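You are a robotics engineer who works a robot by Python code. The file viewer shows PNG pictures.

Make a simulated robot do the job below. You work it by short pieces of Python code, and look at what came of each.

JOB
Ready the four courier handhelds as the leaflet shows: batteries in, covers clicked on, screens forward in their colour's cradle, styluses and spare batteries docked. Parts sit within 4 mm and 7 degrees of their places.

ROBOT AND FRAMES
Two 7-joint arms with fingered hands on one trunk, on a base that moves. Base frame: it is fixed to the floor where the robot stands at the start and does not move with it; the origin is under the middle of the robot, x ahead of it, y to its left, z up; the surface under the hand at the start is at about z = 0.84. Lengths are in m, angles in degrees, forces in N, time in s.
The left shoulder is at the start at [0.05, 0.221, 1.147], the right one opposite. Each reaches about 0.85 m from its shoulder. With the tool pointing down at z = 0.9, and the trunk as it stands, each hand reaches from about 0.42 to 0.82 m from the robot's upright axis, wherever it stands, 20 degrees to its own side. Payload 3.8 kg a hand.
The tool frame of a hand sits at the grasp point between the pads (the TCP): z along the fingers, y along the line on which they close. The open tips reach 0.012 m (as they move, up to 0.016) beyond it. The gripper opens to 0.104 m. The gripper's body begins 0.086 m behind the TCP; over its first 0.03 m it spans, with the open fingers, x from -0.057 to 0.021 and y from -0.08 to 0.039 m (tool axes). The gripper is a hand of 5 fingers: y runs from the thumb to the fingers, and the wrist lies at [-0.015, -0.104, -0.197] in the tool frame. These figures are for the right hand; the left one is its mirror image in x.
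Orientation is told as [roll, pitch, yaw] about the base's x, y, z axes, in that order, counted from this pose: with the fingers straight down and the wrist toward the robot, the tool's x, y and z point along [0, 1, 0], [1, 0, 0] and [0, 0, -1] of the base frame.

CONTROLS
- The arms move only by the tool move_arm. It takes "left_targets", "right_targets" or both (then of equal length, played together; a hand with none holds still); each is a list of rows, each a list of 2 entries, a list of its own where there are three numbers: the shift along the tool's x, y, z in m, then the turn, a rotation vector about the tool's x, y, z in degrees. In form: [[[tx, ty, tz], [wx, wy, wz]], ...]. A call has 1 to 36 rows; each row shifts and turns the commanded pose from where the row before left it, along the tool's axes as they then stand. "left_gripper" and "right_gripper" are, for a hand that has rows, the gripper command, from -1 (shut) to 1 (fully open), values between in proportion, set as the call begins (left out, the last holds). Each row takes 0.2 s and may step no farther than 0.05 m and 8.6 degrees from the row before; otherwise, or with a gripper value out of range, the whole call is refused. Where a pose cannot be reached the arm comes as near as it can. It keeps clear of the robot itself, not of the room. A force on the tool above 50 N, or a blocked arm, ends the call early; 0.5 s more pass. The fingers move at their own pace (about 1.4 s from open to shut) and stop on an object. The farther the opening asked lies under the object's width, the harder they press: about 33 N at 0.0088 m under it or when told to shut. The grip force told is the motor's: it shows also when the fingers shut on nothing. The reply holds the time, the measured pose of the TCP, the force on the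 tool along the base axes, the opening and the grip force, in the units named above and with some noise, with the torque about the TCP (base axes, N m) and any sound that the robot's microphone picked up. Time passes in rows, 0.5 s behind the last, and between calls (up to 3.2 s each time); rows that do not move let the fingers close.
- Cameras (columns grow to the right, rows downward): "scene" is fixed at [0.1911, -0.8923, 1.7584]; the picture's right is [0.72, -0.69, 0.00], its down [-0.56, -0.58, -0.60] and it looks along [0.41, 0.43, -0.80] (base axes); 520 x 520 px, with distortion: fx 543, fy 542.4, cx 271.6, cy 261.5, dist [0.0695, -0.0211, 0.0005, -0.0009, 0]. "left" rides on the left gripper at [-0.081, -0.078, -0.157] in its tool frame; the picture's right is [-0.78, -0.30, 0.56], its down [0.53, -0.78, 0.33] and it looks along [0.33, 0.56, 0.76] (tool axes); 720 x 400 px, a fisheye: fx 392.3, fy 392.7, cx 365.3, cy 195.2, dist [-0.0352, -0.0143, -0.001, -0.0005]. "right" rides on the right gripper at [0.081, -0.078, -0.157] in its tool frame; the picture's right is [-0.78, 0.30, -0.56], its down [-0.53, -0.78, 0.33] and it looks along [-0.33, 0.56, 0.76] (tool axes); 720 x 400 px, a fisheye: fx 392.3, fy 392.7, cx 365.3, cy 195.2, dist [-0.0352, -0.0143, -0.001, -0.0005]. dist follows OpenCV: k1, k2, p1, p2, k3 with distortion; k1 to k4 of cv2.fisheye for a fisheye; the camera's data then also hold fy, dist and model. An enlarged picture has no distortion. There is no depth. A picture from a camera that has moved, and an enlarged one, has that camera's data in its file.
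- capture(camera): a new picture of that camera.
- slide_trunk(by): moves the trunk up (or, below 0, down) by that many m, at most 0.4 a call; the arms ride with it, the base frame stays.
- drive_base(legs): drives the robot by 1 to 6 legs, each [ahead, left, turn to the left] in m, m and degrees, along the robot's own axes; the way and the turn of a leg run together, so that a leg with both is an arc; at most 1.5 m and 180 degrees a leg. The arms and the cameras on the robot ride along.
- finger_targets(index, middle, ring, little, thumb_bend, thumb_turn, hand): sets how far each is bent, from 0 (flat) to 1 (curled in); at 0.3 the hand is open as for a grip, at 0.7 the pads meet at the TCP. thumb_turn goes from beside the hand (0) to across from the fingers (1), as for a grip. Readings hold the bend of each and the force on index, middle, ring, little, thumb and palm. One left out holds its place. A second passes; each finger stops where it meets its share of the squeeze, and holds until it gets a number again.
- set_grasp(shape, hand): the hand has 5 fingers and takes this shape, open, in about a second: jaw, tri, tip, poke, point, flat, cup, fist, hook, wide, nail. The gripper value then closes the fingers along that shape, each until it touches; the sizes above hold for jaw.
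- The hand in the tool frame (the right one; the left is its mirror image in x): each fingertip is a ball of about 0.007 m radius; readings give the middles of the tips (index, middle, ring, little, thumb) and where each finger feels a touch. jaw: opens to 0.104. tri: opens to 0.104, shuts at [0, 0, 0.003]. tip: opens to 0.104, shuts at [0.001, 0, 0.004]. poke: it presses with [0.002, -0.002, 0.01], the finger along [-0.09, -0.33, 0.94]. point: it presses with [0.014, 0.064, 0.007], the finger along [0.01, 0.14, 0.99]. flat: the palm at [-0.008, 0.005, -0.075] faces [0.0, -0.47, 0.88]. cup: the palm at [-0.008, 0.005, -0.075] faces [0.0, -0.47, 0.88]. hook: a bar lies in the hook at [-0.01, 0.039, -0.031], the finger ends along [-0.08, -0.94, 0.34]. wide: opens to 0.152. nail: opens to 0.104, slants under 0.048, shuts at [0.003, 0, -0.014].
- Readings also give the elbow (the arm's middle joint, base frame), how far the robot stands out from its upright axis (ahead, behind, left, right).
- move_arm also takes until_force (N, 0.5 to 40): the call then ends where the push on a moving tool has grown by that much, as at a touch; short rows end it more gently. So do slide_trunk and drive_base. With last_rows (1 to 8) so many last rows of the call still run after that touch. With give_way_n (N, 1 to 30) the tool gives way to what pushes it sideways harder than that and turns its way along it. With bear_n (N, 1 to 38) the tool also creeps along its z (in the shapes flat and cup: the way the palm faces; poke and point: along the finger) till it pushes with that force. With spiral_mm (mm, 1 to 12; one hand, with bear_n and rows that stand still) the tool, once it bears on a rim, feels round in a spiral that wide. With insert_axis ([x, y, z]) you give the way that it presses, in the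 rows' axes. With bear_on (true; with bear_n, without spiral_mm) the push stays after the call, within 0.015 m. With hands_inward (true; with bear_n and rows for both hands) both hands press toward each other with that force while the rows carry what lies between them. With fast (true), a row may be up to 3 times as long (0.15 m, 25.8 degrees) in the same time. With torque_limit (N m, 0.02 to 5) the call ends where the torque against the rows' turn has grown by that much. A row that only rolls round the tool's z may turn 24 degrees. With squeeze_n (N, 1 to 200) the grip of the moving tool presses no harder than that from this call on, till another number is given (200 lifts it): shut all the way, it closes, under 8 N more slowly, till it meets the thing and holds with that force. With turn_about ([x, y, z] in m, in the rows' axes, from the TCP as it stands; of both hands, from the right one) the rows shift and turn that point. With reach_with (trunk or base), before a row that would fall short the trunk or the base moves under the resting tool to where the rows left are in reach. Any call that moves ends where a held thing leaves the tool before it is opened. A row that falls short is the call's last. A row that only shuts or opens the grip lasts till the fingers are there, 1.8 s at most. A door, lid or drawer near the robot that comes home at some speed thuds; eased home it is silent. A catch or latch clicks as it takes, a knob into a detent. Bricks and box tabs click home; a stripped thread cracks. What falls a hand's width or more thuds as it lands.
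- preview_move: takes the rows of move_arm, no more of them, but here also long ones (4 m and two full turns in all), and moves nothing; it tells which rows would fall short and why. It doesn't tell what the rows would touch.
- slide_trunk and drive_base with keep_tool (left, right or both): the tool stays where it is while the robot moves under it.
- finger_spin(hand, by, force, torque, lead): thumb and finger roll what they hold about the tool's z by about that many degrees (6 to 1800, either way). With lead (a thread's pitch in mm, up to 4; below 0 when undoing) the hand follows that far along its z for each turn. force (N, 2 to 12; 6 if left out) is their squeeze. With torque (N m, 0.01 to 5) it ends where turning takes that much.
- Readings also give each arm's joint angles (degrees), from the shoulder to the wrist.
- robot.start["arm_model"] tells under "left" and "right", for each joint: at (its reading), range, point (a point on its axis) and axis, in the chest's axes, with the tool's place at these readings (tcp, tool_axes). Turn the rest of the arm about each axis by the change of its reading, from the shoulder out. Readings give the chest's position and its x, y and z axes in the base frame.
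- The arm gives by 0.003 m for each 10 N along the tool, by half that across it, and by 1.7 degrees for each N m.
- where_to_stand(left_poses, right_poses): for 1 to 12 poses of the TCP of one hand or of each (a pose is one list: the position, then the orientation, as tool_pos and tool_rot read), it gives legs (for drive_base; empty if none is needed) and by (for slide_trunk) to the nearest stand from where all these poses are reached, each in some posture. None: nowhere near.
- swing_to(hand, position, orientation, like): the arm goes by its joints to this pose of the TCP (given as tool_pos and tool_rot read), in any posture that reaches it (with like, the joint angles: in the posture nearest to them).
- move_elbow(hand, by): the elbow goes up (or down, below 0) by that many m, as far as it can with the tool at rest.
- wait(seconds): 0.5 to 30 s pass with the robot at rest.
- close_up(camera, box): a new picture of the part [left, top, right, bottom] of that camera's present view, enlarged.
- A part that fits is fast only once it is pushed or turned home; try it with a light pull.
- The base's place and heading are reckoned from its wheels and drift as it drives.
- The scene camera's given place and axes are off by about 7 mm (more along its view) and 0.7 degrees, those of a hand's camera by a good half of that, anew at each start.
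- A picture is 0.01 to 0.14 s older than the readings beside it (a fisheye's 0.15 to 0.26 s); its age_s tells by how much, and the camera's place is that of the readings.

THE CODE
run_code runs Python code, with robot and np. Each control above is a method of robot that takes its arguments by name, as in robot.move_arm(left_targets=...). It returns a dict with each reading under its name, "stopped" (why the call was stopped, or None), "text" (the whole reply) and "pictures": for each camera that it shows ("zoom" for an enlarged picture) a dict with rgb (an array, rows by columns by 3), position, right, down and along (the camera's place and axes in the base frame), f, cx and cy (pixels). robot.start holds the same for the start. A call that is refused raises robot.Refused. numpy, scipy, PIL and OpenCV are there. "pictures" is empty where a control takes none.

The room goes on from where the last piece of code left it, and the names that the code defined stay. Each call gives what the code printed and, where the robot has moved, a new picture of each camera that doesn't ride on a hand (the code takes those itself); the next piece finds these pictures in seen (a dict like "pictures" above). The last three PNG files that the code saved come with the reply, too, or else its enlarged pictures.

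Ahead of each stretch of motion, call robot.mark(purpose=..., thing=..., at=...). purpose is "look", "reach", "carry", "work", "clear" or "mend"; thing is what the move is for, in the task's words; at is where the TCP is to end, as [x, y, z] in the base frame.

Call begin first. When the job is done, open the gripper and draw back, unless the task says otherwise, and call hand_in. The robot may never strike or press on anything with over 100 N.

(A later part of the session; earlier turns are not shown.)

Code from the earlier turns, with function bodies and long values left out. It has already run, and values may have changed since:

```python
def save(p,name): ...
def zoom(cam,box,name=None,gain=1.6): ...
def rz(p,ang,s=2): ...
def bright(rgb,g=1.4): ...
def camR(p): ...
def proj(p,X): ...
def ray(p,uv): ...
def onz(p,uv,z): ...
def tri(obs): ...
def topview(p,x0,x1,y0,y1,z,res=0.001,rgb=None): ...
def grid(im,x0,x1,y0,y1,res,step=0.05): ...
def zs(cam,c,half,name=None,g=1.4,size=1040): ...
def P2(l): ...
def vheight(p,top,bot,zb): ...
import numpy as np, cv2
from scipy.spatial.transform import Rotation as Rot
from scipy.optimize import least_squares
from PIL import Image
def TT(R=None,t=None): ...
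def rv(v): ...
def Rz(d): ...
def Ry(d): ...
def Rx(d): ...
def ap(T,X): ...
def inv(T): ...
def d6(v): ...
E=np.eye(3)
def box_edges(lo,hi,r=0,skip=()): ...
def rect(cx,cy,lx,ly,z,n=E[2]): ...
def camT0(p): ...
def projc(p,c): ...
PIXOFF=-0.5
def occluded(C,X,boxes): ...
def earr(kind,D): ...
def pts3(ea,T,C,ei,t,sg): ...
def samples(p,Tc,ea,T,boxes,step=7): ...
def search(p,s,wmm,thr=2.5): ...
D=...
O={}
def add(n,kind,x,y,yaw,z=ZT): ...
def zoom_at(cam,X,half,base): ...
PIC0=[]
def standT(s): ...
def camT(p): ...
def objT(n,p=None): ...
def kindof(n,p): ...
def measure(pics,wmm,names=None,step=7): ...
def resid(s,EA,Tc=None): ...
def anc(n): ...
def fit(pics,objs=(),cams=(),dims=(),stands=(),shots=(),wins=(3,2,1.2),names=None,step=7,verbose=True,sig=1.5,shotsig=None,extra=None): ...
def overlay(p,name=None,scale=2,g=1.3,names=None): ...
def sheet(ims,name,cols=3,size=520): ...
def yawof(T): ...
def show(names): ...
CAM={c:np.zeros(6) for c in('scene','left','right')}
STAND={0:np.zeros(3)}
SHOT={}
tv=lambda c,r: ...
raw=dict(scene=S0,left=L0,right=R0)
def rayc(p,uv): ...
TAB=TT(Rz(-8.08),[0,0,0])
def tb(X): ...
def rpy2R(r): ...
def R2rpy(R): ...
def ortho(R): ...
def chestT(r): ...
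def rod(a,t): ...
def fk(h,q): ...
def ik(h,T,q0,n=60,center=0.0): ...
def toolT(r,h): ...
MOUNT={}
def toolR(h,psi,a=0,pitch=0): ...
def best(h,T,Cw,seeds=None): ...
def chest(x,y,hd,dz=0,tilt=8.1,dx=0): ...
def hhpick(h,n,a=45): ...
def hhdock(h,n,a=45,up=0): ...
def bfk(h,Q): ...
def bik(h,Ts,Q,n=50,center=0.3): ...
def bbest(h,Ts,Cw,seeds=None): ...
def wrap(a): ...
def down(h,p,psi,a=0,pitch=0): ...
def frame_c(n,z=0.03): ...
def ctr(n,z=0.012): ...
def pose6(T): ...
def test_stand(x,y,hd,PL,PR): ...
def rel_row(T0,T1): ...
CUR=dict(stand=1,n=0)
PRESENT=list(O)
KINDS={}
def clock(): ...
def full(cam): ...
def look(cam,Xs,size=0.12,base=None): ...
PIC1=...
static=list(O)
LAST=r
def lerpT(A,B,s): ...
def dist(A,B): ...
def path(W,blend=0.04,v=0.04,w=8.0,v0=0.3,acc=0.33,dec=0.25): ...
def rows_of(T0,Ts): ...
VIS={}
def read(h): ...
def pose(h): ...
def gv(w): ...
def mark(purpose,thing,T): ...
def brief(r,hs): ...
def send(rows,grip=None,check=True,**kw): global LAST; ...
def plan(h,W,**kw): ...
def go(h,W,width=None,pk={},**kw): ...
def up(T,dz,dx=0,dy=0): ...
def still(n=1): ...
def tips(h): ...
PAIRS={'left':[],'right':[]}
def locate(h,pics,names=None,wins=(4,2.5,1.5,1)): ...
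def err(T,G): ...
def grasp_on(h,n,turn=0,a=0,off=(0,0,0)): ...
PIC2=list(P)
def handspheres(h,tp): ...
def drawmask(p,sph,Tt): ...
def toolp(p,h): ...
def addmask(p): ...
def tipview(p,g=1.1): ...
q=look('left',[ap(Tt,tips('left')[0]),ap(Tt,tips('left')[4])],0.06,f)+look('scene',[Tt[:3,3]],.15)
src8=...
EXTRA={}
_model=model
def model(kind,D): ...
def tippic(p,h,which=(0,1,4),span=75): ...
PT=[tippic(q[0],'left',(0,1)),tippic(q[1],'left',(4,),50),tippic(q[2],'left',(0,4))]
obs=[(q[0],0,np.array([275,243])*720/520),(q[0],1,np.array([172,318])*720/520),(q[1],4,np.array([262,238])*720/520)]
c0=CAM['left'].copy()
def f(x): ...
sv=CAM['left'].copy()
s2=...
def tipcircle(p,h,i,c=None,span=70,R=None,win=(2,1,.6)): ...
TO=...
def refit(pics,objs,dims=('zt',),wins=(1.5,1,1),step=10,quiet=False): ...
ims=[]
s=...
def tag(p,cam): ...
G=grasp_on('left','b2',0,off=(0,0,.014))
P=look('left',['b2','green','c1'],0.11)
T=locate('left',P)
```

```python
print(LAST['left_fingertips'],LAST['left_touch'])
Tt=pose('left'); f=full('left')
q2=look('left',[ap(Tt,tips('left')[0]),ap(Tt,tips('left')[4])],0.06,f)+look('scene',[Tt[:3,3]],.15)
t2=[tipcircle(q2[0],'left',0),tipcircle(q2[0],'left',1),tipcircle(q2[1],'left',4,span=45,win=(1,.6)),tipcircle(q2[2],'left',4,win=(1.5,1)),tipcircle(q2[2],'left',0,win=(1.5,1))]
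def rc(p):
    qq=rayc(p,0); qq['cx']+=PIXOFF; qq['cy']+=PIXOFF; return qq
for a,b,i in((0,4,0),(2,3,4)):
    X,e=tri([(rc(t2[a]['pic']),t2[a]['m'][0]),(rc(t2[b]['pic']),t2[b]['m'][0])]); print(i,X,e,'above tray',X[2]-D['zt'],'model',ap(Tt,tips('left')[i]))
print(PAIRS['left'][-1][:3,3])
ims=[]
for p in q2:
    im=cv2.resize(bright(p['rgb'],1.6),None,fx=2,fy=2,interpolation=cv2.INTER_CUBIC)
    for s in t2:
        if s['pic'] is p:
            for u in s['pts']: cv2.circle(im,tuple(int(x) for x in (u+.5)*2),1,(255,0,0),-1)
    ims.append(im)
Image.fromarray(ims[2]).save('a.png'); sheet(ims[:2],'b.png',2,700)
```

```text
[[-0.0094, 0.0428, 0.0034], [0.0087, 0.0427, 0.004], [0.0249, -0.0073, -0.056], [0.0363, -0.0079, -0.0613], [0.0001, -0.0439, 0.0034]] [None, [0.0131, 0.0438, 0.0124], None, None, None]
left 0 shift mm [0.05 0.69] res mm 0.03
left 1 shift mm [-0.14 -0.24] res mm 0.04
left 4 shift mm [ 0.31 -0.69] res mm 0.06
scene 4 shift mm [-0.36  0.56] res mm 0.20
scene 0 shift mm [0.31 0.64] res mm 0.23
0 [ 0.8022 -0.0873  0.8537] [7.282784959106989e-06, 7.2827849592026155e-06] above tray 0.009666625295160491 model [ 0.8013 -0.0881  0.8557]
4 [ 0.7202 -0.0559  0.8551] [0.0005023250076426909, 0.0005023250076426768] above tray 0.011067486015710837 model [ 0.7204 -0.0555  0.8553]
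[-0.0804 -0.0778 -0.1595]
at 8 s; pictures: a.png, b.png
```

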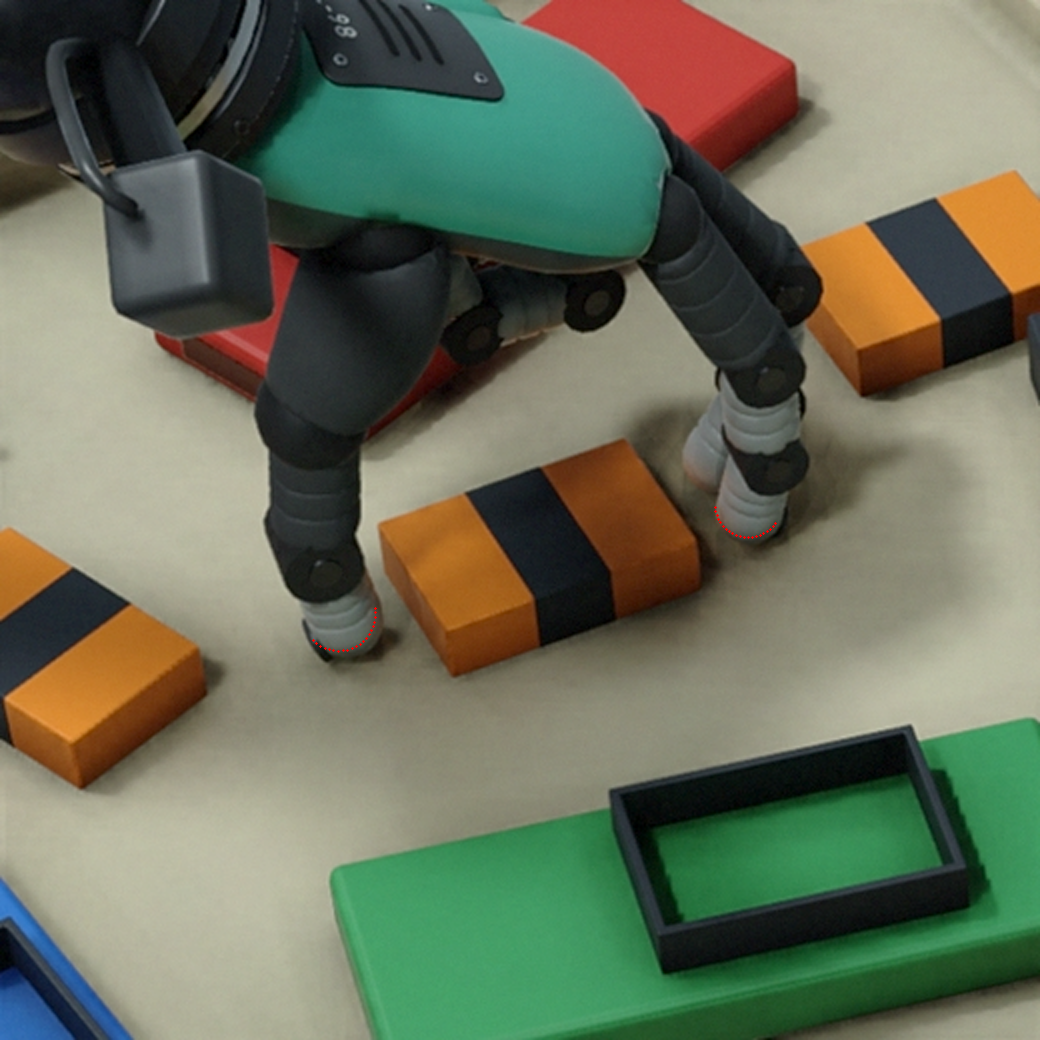

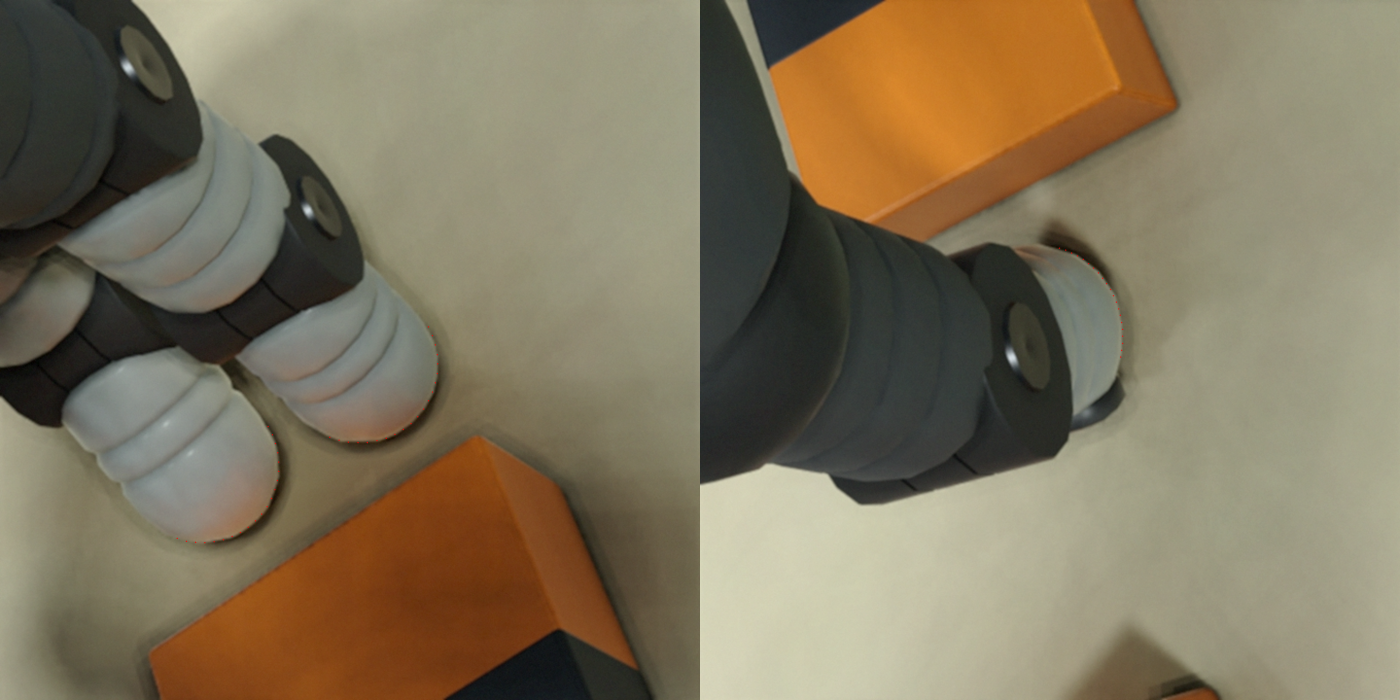

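```python
G=pose('left'); mark('reach','battery for the green handheld',up(G,.0012))
r=send({'left':[rel_row(G,up(G,.0012))]},{'left':0.072},check=False) if False else None
r=send({'left':[rel_row(G,up(G,.0012))]+still(5)},{'left':0.0},squeeze_n=12)
print(tips('left'))
def take(n,h,newname=None):
    # register part n as held by hand h, from its present model pose
    nn=newname or n+'h'; Tw=objT(n) if O[n].get('parent') not in('left','right') else pose(O[n]['parent'])@O[n]['T']
    O[nn]=dict(kind=KINDS.get(n,O[n]['kind']),parent=h,mode='free',T=inv(pose(h))@Tw); PRESENT.remove(n); PRESENT.append(nn); return nn
P=look('left',['b2','green','c1'],0.11); T=locate('left',P,names=['green','c1','b5','c3','b1'])
nn=take('b2','left'); P=look('left',[nn],0.1)+look('scene',[nn],.12)
res=fit(P,objs=[nn],names=[nn],wins=(2.5,1.5,1,.7)); Tw=pose('left')@O[nn]['T']; print(O[nn]['T'][:3,3],err(Tw,objT('b2')))
sheet([overlay(p,g=1.5) for p in P],'a.png',2,700)
```

```text
t=9.9 stopped=None
 left pos [0.7627, -0.0674, 0.856] rot [-0.2, -0.1, -15.7] F [-0.4, -0.7, 0.4] tq [0.01, 0.0, 0.01] w 0.0497 grip 11.5 ff [6.3, 5.7, 0.0, 0.0, 11.8, 0.0] q [65, 41, -63, 97, 40, -70, 47]
 # left_mean force: [-0.13, 0.13, 0.19]
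 # left_touch: [[-0.0084, 0.0272, 0.0034], [0.0091, 0.0276, 0.0044], -, -, [0.0002, -0.029, 0.0022]]
 # right_mean force: [0.22, -0.13, -0.05]
 # left joints allow a turn about the tool's z of: [110.0, -120.0]
[[-0.0088  0.0323  0.0042]
 [ 0.0085  0.0321  0.0039]
 [ 0.0249 -0.0078 -0.0615]
 [ 0.0359 -0.0085 -0.0654]
 [-0.0005 -0.0337  0.003 ]]
n 731 median px 0.34 mm 0.07
shot [ 0.25 -0.04  0.61] [-0.086 -0.072 -0.092] vis-read [0.25 1.58 1.37]
n 204 median px 0.25 mm 0.04
[0.0001 0.0001 0.0131] (array([ 0.77, -0.36,  0.22]), array([-0.11, -0.25, -0.37]))
at 10 s; pictures: scene, a.png
```

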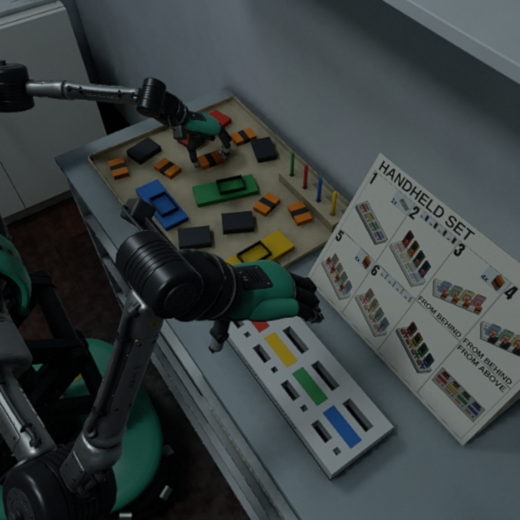

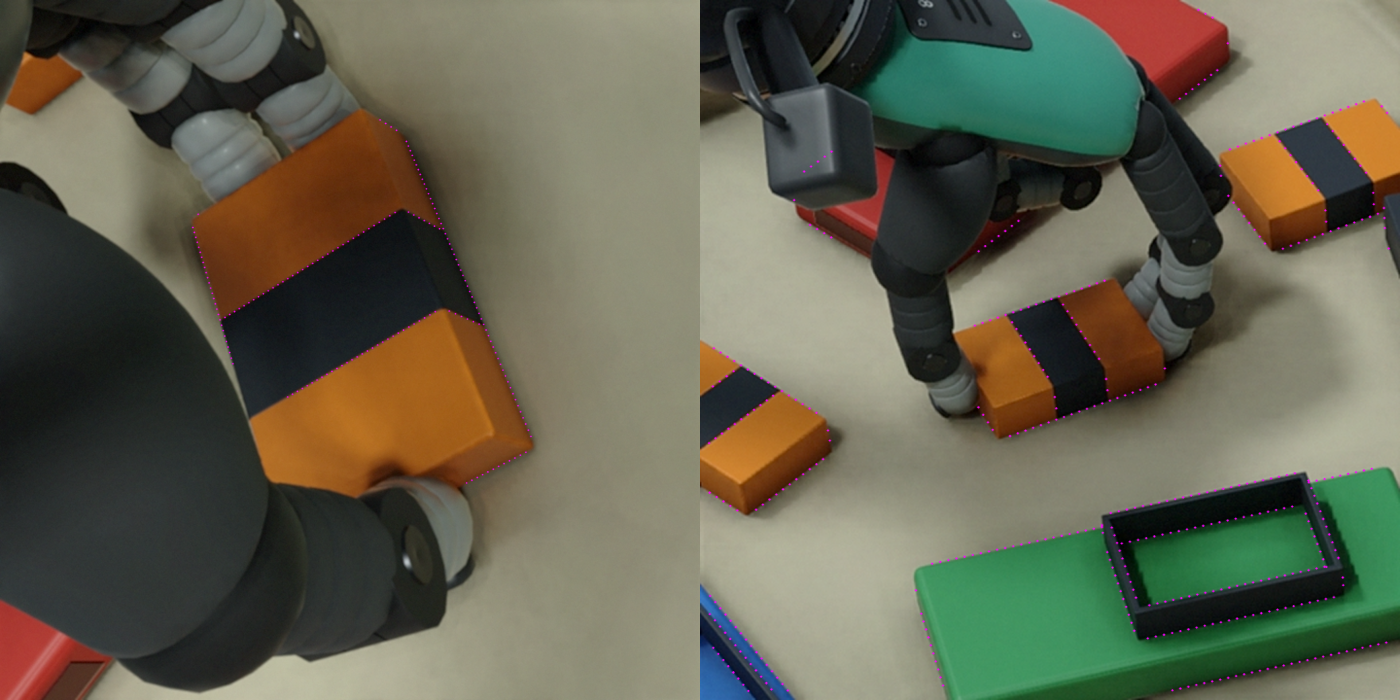

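```python
s2=open('/workdir/fitlib2.py').read()
s2=s2.replace("ps[j]=shotsig[i]","ps[j]=shotsig[i]*SHOTW.get(n,1)")
open('/workdir/fitlib2.py','w').write(s2); SHOTW={'left6.1':8,'left8.2':8}; exec(s2)
TO=TO[:3]+t2[:3]
PIC3=look('left',['green','c1','b5','c3','c4'],0.12)
for p in PIC3: p['skip']=['b2h']
static=[n for n in static]
res=refit(PIC0+PIC1+PIC2+PIC3,static,wins=(1.2,1,1))
VIS['left']=(clock(),toolp(PIC3[0],'left')); print(err(pose('left'),read('left')),PAIRS['left'][-1][:3,3])
P=look('left',[nn],0.1)+look('scene',[nn],.12)
res=fit(P,objs=[nn],names=[nn],wins=(2.5,1.5,1,.7)); Tw=pose('left')@O[nn]['T']; print(O[nn]['T'][:3,3],err(Tw,objT('b2')))
res=fit(P[:1],objs=[nn],names=[nn],wins=(1,.7)); Tw=pose('left')@O[nn]['T']; print('hand cam only',O[nn]['T'][:3,3],err(Tw,objT('b2')))
```

```text
n 20464 median px 0.19 mm 0.06
scene [ 3.0012 -1.0292 -4.1613] [ 0.3341 -0.394  -0.2221] sd [1.7857 0.8667 0.8066]
left [-3.8411  0.9215 -3.6191] [ 0.0384  0.2335 -0.204 ] sd [0.2699 0.3564 0.7189]
right [-2.426   0.15   -6.9886] [-0.3869 -0.0658 -0.1533] sd [0.9952 0.6661 0.8694]
stand [ 0.0004 -0.0004 -0.0019] zt 0.8449221292543697
left0 [-0.75 -0.31 -0.05] [-0.003  0.013 -0.041]
left2.5 [ 0.51  0.31 -0.02] [0.049 0.025 0.07 ]
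left6.1 [ 0.08 -0.06 -1.15] [ 0.031 -0.074  0.084]
left9.9 [ 0.28 -0.04  0.21] [-0.045 -0.034 -0.042]
right0 [ 0.52  0.3  -0.62] [-0.021  0.004  0.01 ]
right2.5 [-0.57 -0.29  0.55] [ 0.012 -0.006 -0.014]
tip res mm [[-0.0, -0.5], [0.3, 0.4], [-0.0, -0.1], [-0.1, -0.6], [0.2, 0.3], [-0.4, 0.5]]
(array([0.03, 1.34, 1.64]), array([-0.08, -0.09,  0.11])) [-0.0801 -0.0786 -0.1589]
n 204 median px 0.23 mm 0.04
[-0.0001 -0.0001  0.0126] (array([ 0.9 , -0.28,  0.11]), array([-0.07, -0.26, -0.39]))
n 150 median px 0.17 mm 0.03
hand cam only [-0.0001 -0.0001  0.0126] (array([ 0.91, -0.28,  0.13]), array([ 0.01, -0.29, -0.37]))
at 10 s; pictures: 185_zoom.png, 187_zoom.png, 189_zoom.png
```

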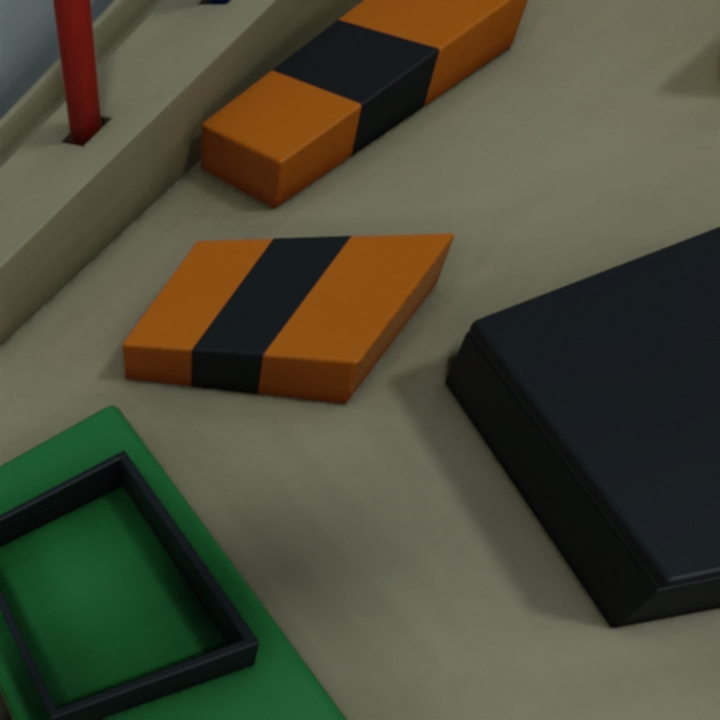

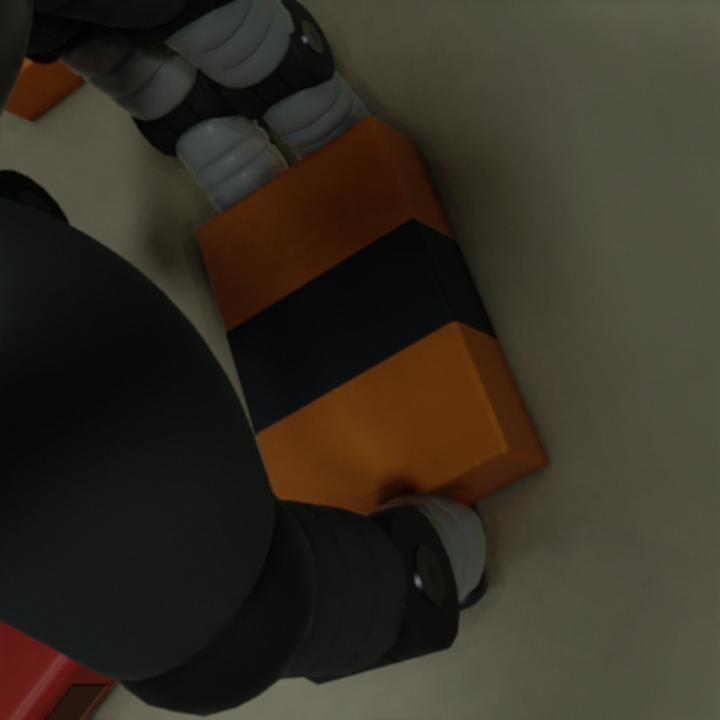

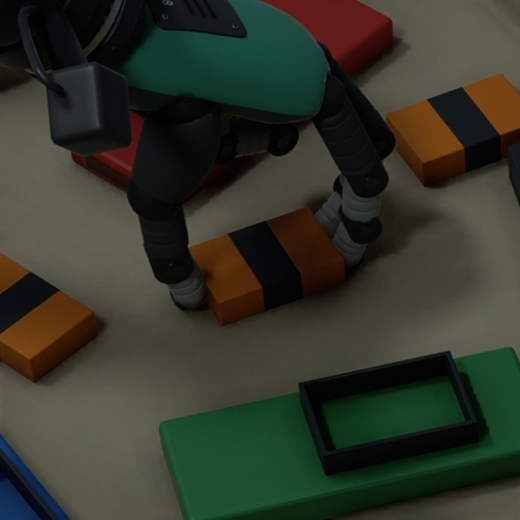

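```python
def nearsym(Tt,Tnow):
    c=[Tt,Tt@TT(Rz(180))]; return min(c,key=lambda T:dist(T,Tnow)[1])
def seat(hh,held,h,dz):
    Tt=nearsym(objT(hh)@TT(None,[D['fx'],0,D['hH']+dz]),pose(h)@O[held]['T']); return Tt
def tool_for(Tt,held): return Tt@inv(O[held]['T'])
def gos(h,W,n=2,width=None,pk={},**kw):
    return send({h:plan(h,W,**pk)+still(n)},None if width is None else {h:width},**kw)
def align(h,held,target,others=(),img='a.png',scene=True,size=.11,w0=3):
    f=full(h); P=look(h,[held,target]+list(others),size,f)
    for p in P: p['skip']=[held]
    locate(h,P)
    for p in P: p['skip']=[]
    Q=look(h,[held],.1,f)+(look('scene',[held],.12) if scene else [])
    fit(Q[:1],objs=[held],names=[held],wins=(w0,1.5,1,.7))
    if img: sheet([overlay(p,g=1.5) for p in (Q+P[1:2])],img,3,560)
    return P,Q
G=tool_for(seat('green',nn,'left',D['fH']+.005),nn); T0=pose('left')
mark('carry','battery into the green handheld',up(G,-.007))
r=gos('left',[up(T0,.05),up(G,.016),G],pk=dict(blend=[.025,.012],v=.03))
P,Q=align('left',nn,'green',['c3','b5','b6']); PIC4=P[1:]
Tw=pose('left')@O[nn]['T']; print(O[nn]['T'][:3,3],err(Tw,seat('green',nn,'left',D['fH'])))
```

```text
t=12.2 stopped=None
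 left pos [0.7355, -0.1764, 0.8876] rot [-0.2, 0.4, -26.2] F [0.5, -0.3, -1.3] tq [-0.02, -0.01, 0.01] w 0.0496 grip 12.1 ff [6.1, 5.8, 0.1, 0.1, 11.8, 0.1] q [72, 28, -66, 92, 42, -73, 44]
 # left_mean force: [-0.06, -0.08, -0.51]
 # left_touch: [[-0.0083, 0.0275, 0.0039], [0.0085, 0.0267, 0.0037], -, -, [-0.0001, -0.0295, 0.0031]]
 # right_mean force: [-0.06, -0.21, 0.19]
 # left joints allow a turn about the tool's z of: [100.0, -110.0]
n 1534 median px 0.27 mm 0.05
shot [-0.55  0.1  -1.13] [-0.099 -0.062 -0.023] vis-read [-0.39  0.54  2.32]
n 151 median px 0.14 mm 0.02
[-0.     -0.0007  0.0124] (array([-0.75,  1.12,  5.11]), array([0.88, 0.39, 0.  ]))
at 12 s; pictures: scene, a.png
```

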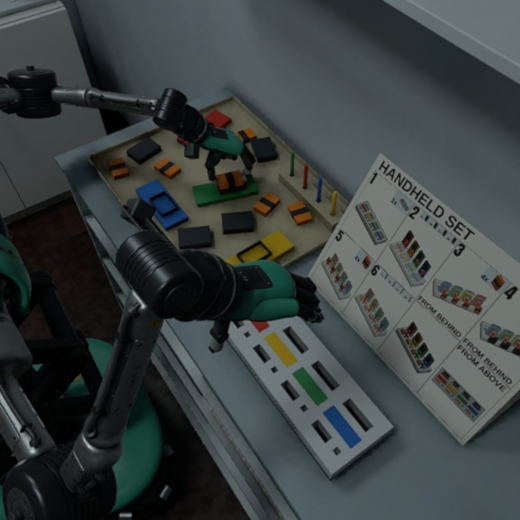

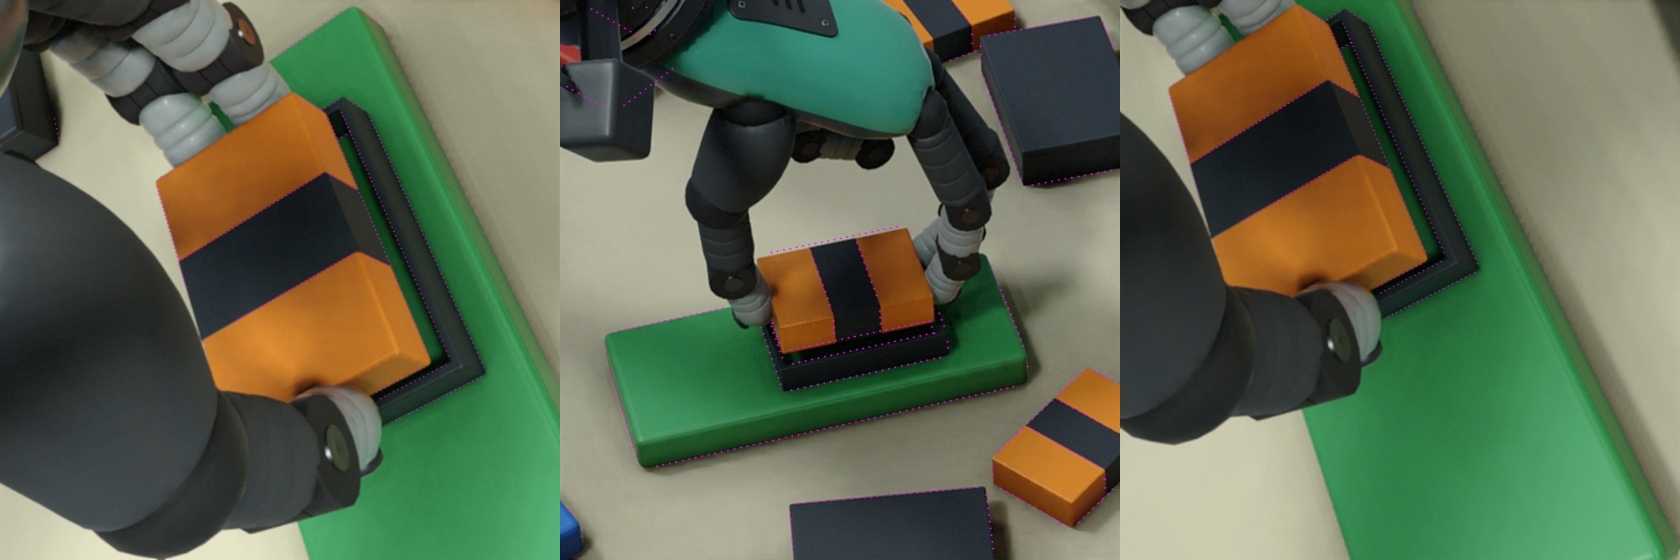

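```python
G=tool_for(seat('green',nn,'left',D['fH']+.0012),nn); T0=pose('left')
r=send({'left':rows_of(T0,[lerpT(T0,G,.6),G])+still(1)})
P,Q=align('left',nn,'green',['c3','b5','b6'])
Tw=pose('left')@O[nn]['T']; print(O[nn]['T'][:3,3],err(Tw,seat('green',nn,'left',D['fH'])))
```

```text
t=13.1 stopped=None
 left pos [0.7366, -0.1778, 0.8836] rot [-0.4, -0.4, -26.2] F [-0.3, 0.2, -0.5] tq [-0.01, -0.05, 0.02] w 0.0496 grip 12.3 ff [6.1, 5.6, 0.0, 0.1, 11.7, 0.0] q [71, 28, -67, 92, 41, -72, 44]
 # left_touch: [[-0.0083, 0.0267, 0.0041], [0.0089, 0.0266, 0.0039], -, -, [-0.0002, -0.0289, 0.0029]]
 # left joints allow a turn about the tool's z of: [100.0, -110.0]
n 1528 median px 0.29 mm 0.06
shot [-0.64 -1.01 -0.48] [ 0.045 -0.126  0.106] vis-read [-0.87  1.38  2.6 ]
n 150 median px 0.14 mm 0.02
[ 0.     -0.0007  0.0124] (array([-0.01,  0.45,  1.34]), array([ 0.35, -0.24, -0.03]))
at 13 s; pictures: scene, a.png
```

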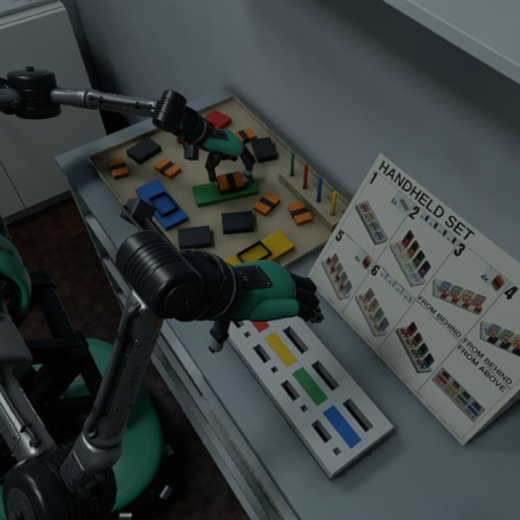

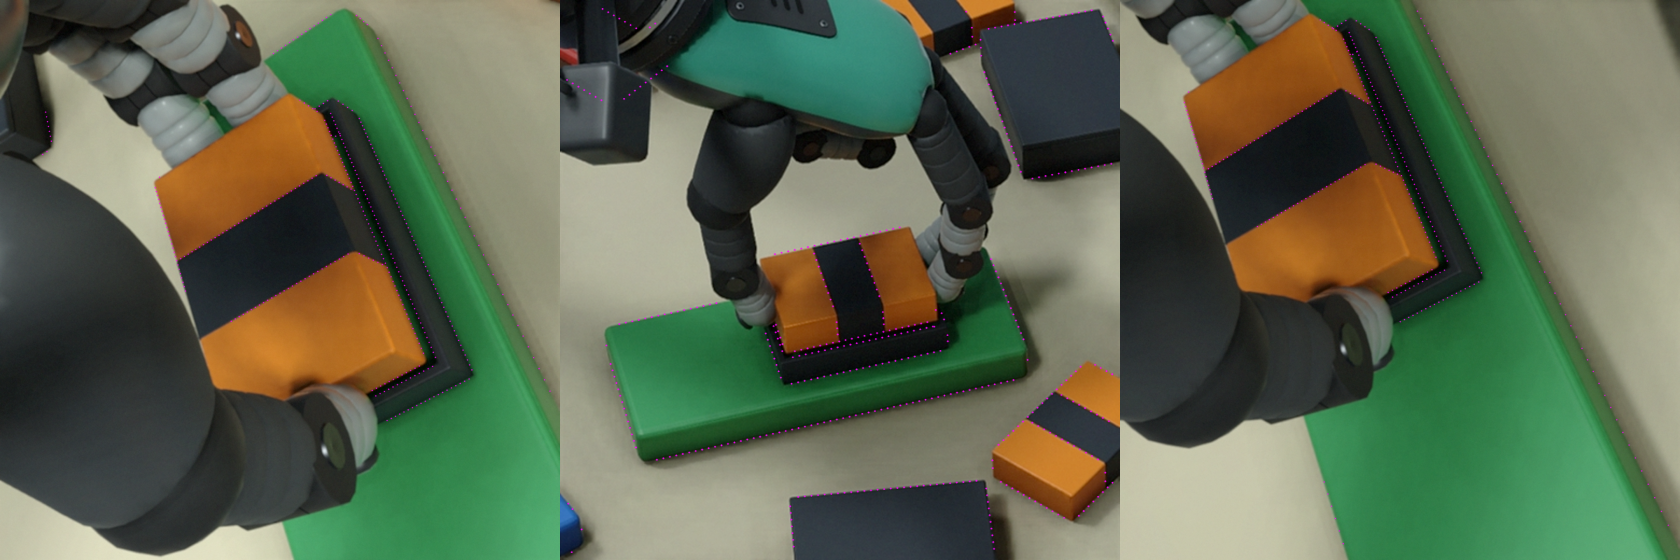

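```python
T0=pose('left'); G=tool_for(seat('green',nn,'left',D['fH']+.0005),nn)
r=send({'left':rows_of(T0,[G]+[up(G,-d) for d in(.0015,.003,.0045)])+still(1)},until_force=2.5)
P,Q=align('left',nn,'green',['c3','b5','b6'])
Tw=pose('left')@O[nn]['T']; print(O[nn]['T'][:3,3],err(Tw,seat('green',nn,'left',D['fH'])))
```

```text
t=14.8 stopped=stopped in row 5 (left hand): the force on the tool changed by as much as was asked; the commanded pose now lies on the row's line, as far along as the tool got
 left pos [0.7376, -0.178, 0.8806] rot [-1.1, -0.8, -26.2] F [0.4, 1.1, 1.4] tq [0.0, -0.01, -0.05] w 0.0498 grip 12.1 ff [5.7, 6.8, 0.1, 0.0, 12.3, 0.0] q [71, 28, -66, 92, 41, -71, 44]
 # left_touch: [[-0.0079, 0.0268, 0.004], [0.009, 0.0282, 0.0049], -, -, [-0.0007, -0.0288, 0.0026]]
 # left joints allow a turn about the tool's z of: [100.0, -110.0]
 # stopped in row 5 (left hand): the force on the tool changed by as much as was asked; the commanded pose now lies on the row's line, as far along as the tool got
n 1529 median px 0.31 mm 0.06
shot [-0.05 -0.51 -0.01] [ 0.012 -0.119  0.006] vis-read [-1.49  0.2   1.31]
n 102 median px 0.10 mm 0.01
[ 0.     -0.001   0.0123] (array([ 0.16, -0.97, -2.83]), array([-0.18, -0.41, -0.08]))
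at 15 s; pictures: scene, a.png
```

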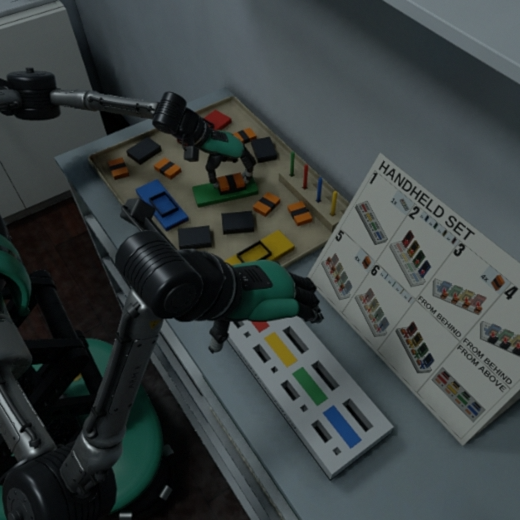

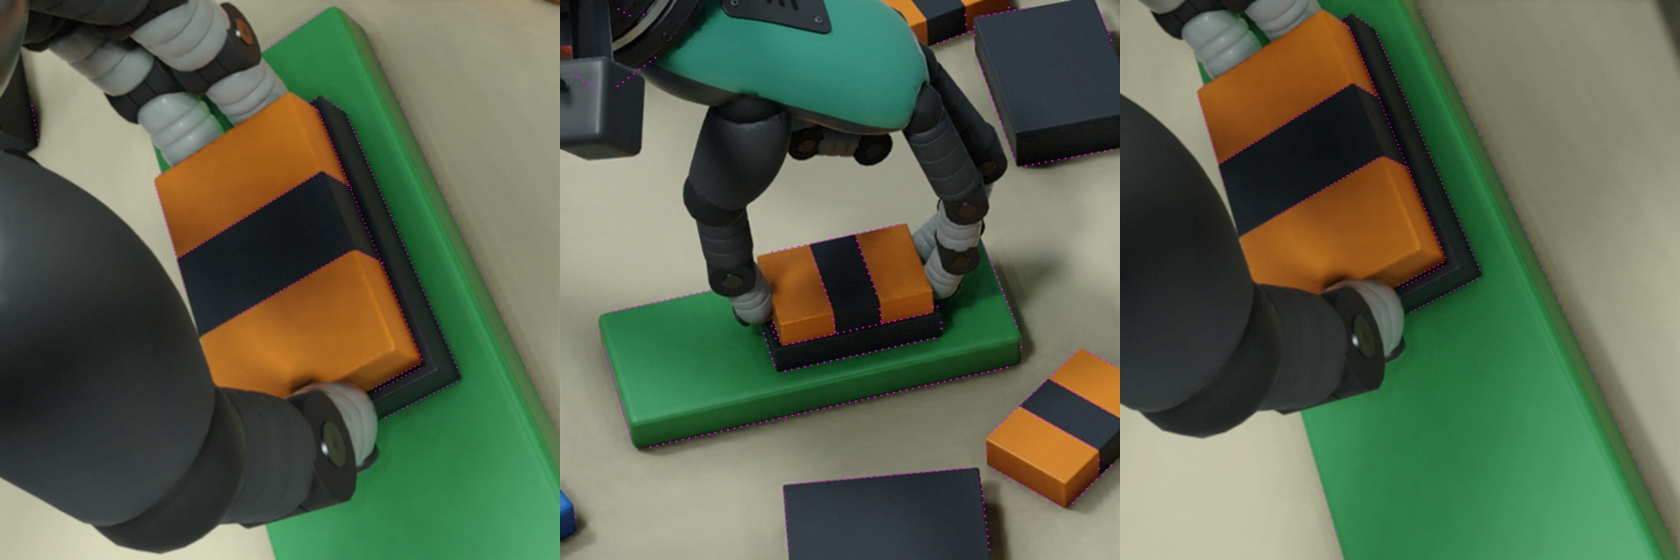

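```python
Sc=rayc(raw['scene'],0)
def tbn(n): T=inv(TAB)@objT(n); return T[:3,3].round(4),round(yawof(T),1)
print('rim',tb(onz(Sc,[[90,157],[233,96],[205,313]],D['zt']+.012)),tbn('b1'),tbn('c1'),tbn('rack'),tbn('dock'))
T0=pose('left'); mark('clear','battery in the green handheld',up(T0,.001))
r=send({'left':rows_of(T0,[T0,up(T0,.001)])},{'left':0.064})
def drop(held,hh,kind):
    PRESENT.remove(held); KINDS[hh]=kind
drop(nn,'green','hhb')
O['bg']=dict(kind='bat',parent='green',mode='free',T=TT(None,[D['fx'],0,D['hH']])); PRESENT.append('bg')
G=grasp_on('left','b1',0,off=(0,0,.015)); T0=pose('left')
mark('reach','battery for the red handheld',G)
r=gos('left',[up(T0,.035),up(G,.055),up(G,.022)],pk=dict(blend=[.02,.025]),n=1)
P=look('left',['b1','c1','green','b5'],.11); T=locate('left',P); print(err(T,G))
Q=look('scene',['green'],.13); fit(Q+P[2:3],objs=['green','bg'],names=['green','bg'],wins=(2,1,.7)); print(O['bg']['T'][:3,3]-[D['fx'],0,D['hH']],Rot.from_matrix(O['bg']['T'][:3,:3]).as_rotvec(degrees=True))
sheet([overlay(p,g=1.5) for p in P[:1]+P[2:3]+Q],'a.png',3,560)
```

```text
rim [[ 0.5315  0.2099  0.8569]
 [ 0.9434  0.2127  0.8569]
 [ 0.5286 -0.3295  0.8569]] (array([0.8779, 0.0635, 0.8449]), np.float64(-6.3)) (array([ 0.892 , -0.0069,  0.8449]), np.float64(69.8)) (array([ 0.8847, -0.207 ,  0.8708]), np.float64(-0.0)) (array([ 0.5986, -0.5315,  0.8809]), np.float64(-0.0))
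t=16.4 stopped=None
 left pos [0.738, -0.1783, 0.8806] rot [-1.1, -0.7, -26.2] F [0.8, -0.3, 0.2] tq [0.0, -0.01, 0.01] w 0.0642 grip 0.1 ff [0.1, 0.1, 0.0, 0.0, 0.1, 0.0] q [71, 28, -66, 92, 41, -71, 44]
 # left joints allow a turn about the tool's z of: [100.0, -110.0]
t=18.7 stopped=None
 left pos [0.8769, -0.0592, 0.8827] rot [0.0, -0.2, -14.4] F [0.1, -0.8, 0.2] tq [0.0, 0.0, 0.0] w 0.0642 grip 0.0 ff [0.0, 0.0, 0.0, 0.0, 0.1, 0.1] q [76, 27, -61, 63, 47, -63, 30]
 # left joints allow a turn about the tool's z of: [50.0, -70.0]
n 520 median px 0.25 mm 0.04
shot [-0.65 -0.69 -0.11] [ 0.057 -0.095 -0.113] vis-read [0.44 1.37 1.62]
(array([-0.43,  0.64, 24.4 ]), array([ 0.01, -0.32,  0.05]))
n 190 median px 0.13 mm 0.05
[0.0003 0.0001 0.    ] [ 0.0334  0.0693 -0.0857]
at 19 s; pictures: scene, a.png
```

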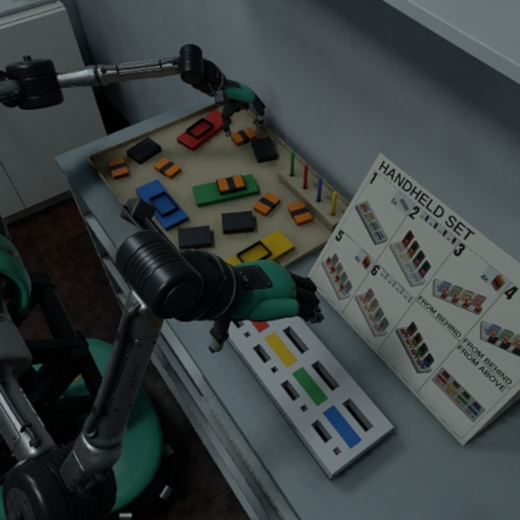

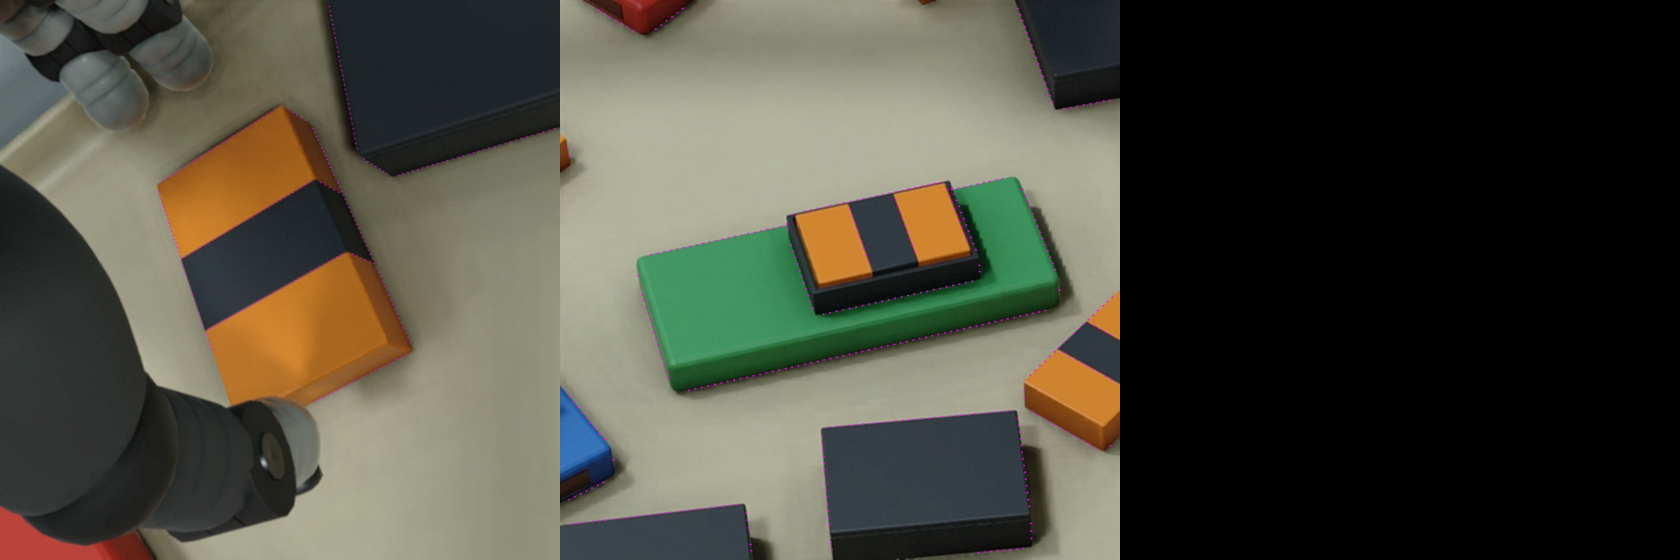

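```python
def pick(h,n,G,thing,sq=12,others=(),nclose=2):
    mark('reach',thing,G)
    r=go(h,[up(G,.010),G],pk=dict(v=.014,blend=.008))
    if r['stopped']: raise RuntimeError('stopped')
    r=send({h:still(nclose)},{h:0.0},check=False,squeeze_n=sq)
    f=full(h); P=look(h,[n]+list(others),.11,f)
    for p in P: p['skip']=[n]
    locate(h,P); nn=take(n,h); Q=look(h,[nn],.1)
    fit(Q,objs=[nn],names=[nn],wins=(3,2,1,.7)); print('in hand',O[nn]['T'][:3,3],'moved',err(pose(h)@O[nn]['T'],objT(n)))
    return nn,Q
G=grasp_on('left','b1',0,off=(0,0,.015))
nn,Q=pick('left','b1',G,'battery for the red handheld',others=['c1','green','b5'])
assert 0.045<LAST['left_width']<0.056
G=tool_for(seat('red',nn,'left',D['fH']+.003),nn); T0=pose('left')
mark('carry','battery into the red handheld',up(G,-.007))
r=gos('left',[up(T0,.05),up(G,.018),G],pk=dict(blend=[.025,.012],v=.03),n=3)
P,Q=align('left',nn,'red',['c1','green','b3'])
Tw=pose('left')@O[nn]['T']; print(O[nn]['T'][:3,3],err(Tw,seat('red',nn,'left',D['fH'])))
```

```text
t=20.0 stopped=None
 left pos [0.8765, -0.0595, 0.8588] rot [0.0, -0.2, -14.4] F [-0.2, 0.0, -0.5] tq [0.03, 0.01, -0.01] w 0.0642 grip 0.1 ff [0.0, 0.0, 0.1, 0.0, 0.1, 0.0] q [74, 27, -62, 62, 46, -61, 30]
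 # left joints allow a turn about the tool's z of: [50.0, -60.0]
t=21.7 stopped=None
 left pos [0.8765, -0.0594, 0.8589] rot [0.0, -0.2, -14.4] F [0.1, -0.4, 0.6] tq [0.04, -0.02, 0.01] w 0.0502 grip 12.1 ff [5.6, 5.8, 0.1, 0.0, 11.3, 0.1] q [74, 27, -62, 62, 46, -61, 30]
 # left_mean force: [-0.13, -0.11, -0.05]
 # left_touch: [[-0.009, 0.0265, 0.0046], [0.0079, 0.0266, 0.0032], -, -, [-0.0002, -0.0285, 0.0031]]
 # right_mean force: [0.14, -0.22, 0.02]
 # left joints allow a turn about the tool's z of: [50.0, -60.0]
n 253 median px 0.34 mm 0.06
shot [-0.9   0.62  0.59] [-0.015 -0.187 -0.051] vis-read [0.74 0.43 0.63]
n 154 median px 0.16 mm 0.02
in hand [ 0.0005 -0.0004  0.0146] moved (array([-0.74,  0.05,  0.03]), array([-0.28, -0.62,  0.01]))
t=24.2 stopped=None
 left pos [0.809, 0.0267, 0.8892] rot [0.3, 1.0, 7.4] F [0.4, -0.2, -0.7] tq [0.02, 0.01, 0.01] w 0.0501 grip 12.6 ff [5.6, 5.7, 0.0, 0.0, 11.4, 0.1] q [68, 45, -59, 91, 39, -79, 58]
 # left_mean force: [-0.11, -0.38, -0.47]
 # left_touch: [[-0.0095, 0.0267, 0.0042], [0.0078, 0.0259, 0.004], -, -, [0.0001, -0.0292, 0.0035]]
 # right_mean force: [-0.18, -0.15, 0.01]
 # left joints allow a turn about the tool's z of: [110.0, -100.0]
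n 580 median px 0.33 mm 0.07
shot [-0.61 -0.43 -0.64] [ 0.042 -0.114 -0.124] vis-read [-0.83  0.33  1.36]
n 155 median px 0.15 mm 0.02
[ 0.0003 -0.0007  0.0143] (array([-1.38,  0.59,  3.82]), array([-0.02,  0.74, -0.12]))
at 24 s; pictures: scene, a.png
```

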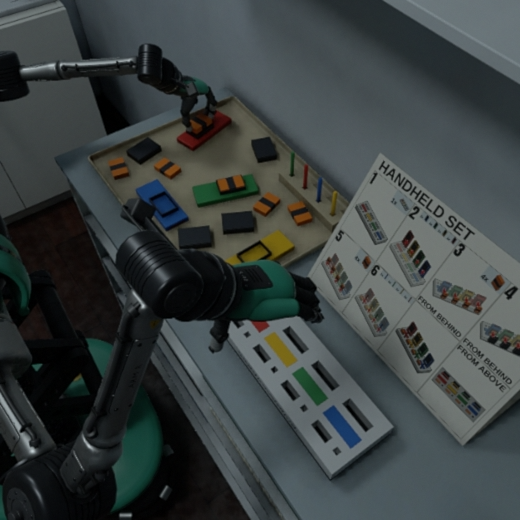

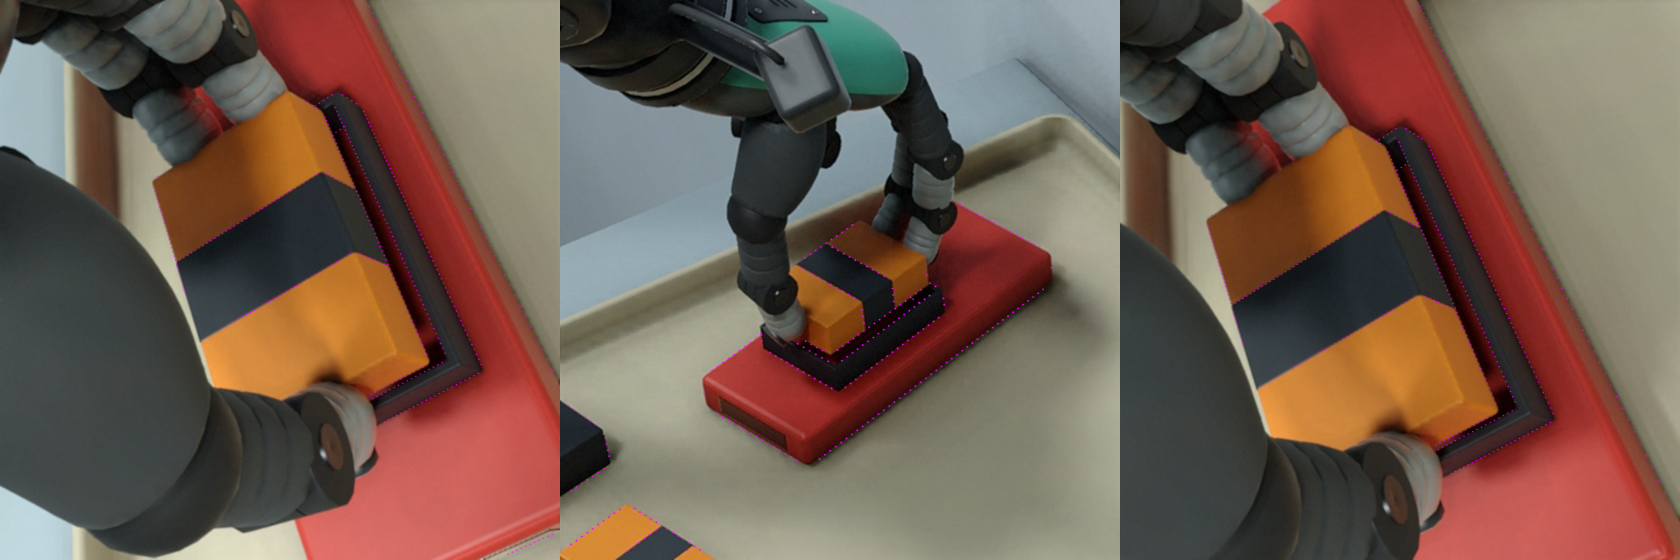

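```python
def gap(h,held,Tt):
    Tw=pose(h)@O[held]['T']; e=err(Tw,Tt); print('err mm/deg',e,'in hand',O[held]['T'][:3,3]); return e
def nudge(h,held,Tt,gain=1.0,rotgain=1.0):
    # tool pose that brings the held part to Tt (sideways error taken with the given gain)
    Tw=pose(h)@O[held]['T']; R=lerpT(Tw,Tt,rotgain)[:3,:3]; p=Tt[:3,3].copy(); p[:2]=Tw[:2,3]+gain*(p[:2]-Tw[:2,3]); return TT(R,p)@inv(O[held]['T'])
def center(h,held,Tt,gain=1.0,rotgain=1.0):
    T0=pose(h); G=nudge(h,held,Tt,gain,rotgain); return send({h:rows_of(T0,[lerpT(T0,G,.65),G])+still(2)},check=False)
center('left',nn,seat('red',nn,'left',D['fH']+.0015))
P,Q=align('left',nn,'red',['c1','green','b3']); e=gap('left',nn,seat('red',nn,'left',D['fH']))
if np.abs(e[0][:2]).max()<.6:
    T0=pose('left'); G=nudge('left',nn,seat('red',nn,'left',D['fH']+.0003),.5,0)
    r=send({'left':rows_of(T0,[G]+[up(G,-d) for d in(.002,.004,.0055)])+still(1)},until_force=2.5)
    P,Q=align('left',nn,'red',['c1','green','b3']); e=gap('left',nn,seat('red',nn,'left',D['fH']))
```

```text
t=25.1 stopped=None
 left pos [0.8108, 0.025, 0.8883] rot [0.3, 0.3, 7.9] F [-0.7, 0.1, -0.8] tq [-0.05, 0.01, 0.0] w 0.0501 grip 12.1 ff [5.6, 5.7, 0.0, 0.0, 11.3, 0.0] q [68, 44, -59, 91, 38, -79, 59]
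 # left_mean force: [0.07, 0.06, -0.58]
 # left_touch: [[-0.0087, 0.0275, 0.0044], [0.0079, 0.0273, 0.0039], -, -, [-0.0003, -0.0293, 0.0032]]
 # right_mean force: [-0.09, -0.06, 0.06]
 # left joints allow a turn about the tool's z of: [110.0, -100.0]
n 559 median px 0.34 mm 0.08
shot [-0.27 -0.74 -0.22] [ 0.057 -0.08  -0.014] vis-read [-1.05  1.14  0.58]
n 152 median px 0.17 mm 0.03
err mm/deg (array([ 0.32, -0.32,  2.13]), array([-0.01,  0.01,  0.31])) in hand [ 0.0002 -0.0008  0.0143]
t=26.7 stopped=stopped in row 5 (left hand): the force on the tool changed by as much as was asked; the commanded pose now lies on the row's line, as far along as the tool got
 left pos [0.8088, 0.0257, 0.883] rot [0.3, 0.4, 8.0] F [0.3, 0.0, 2.0] tq [0.06, -0.03, -0.04] w 0.0496 grip 11.3 ff [5.9, 7.8, 0.1, 0.1, 12.0, 0.1] q [68, 44, -60, 91, 37, -78, 59]
 # left_touch: [[-0.0089, 0.0283, 0.0032], [0.0091, 0.0277, 0.0056], -, -, [0.0003, -0.0287, 0.0026]]
 # left joints allow a turn about the tool's z of: [110.0, -100.0]
 # stopped in row 5 (left hand): the force on the tool changed by as much as was asked; the commanded pose now lies on the row's line, as far along as the tool got
n 553 median px 0.49 mm 0.11
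shot [-0.59  0.87  1.1 ] [-0.104 -0.18  -0.08 ] vis-read [ 1.12  0.6  -0.32]
n 107 median px 0.14 mm 0.02
err mm/deg (array([ 1.59,  1.24, -6.35]), array([ 0.62, -1.94,  0.14])) in hand [0.0014 0.0005 0.0166]
at 27 s; pictures: scene, a.png
```

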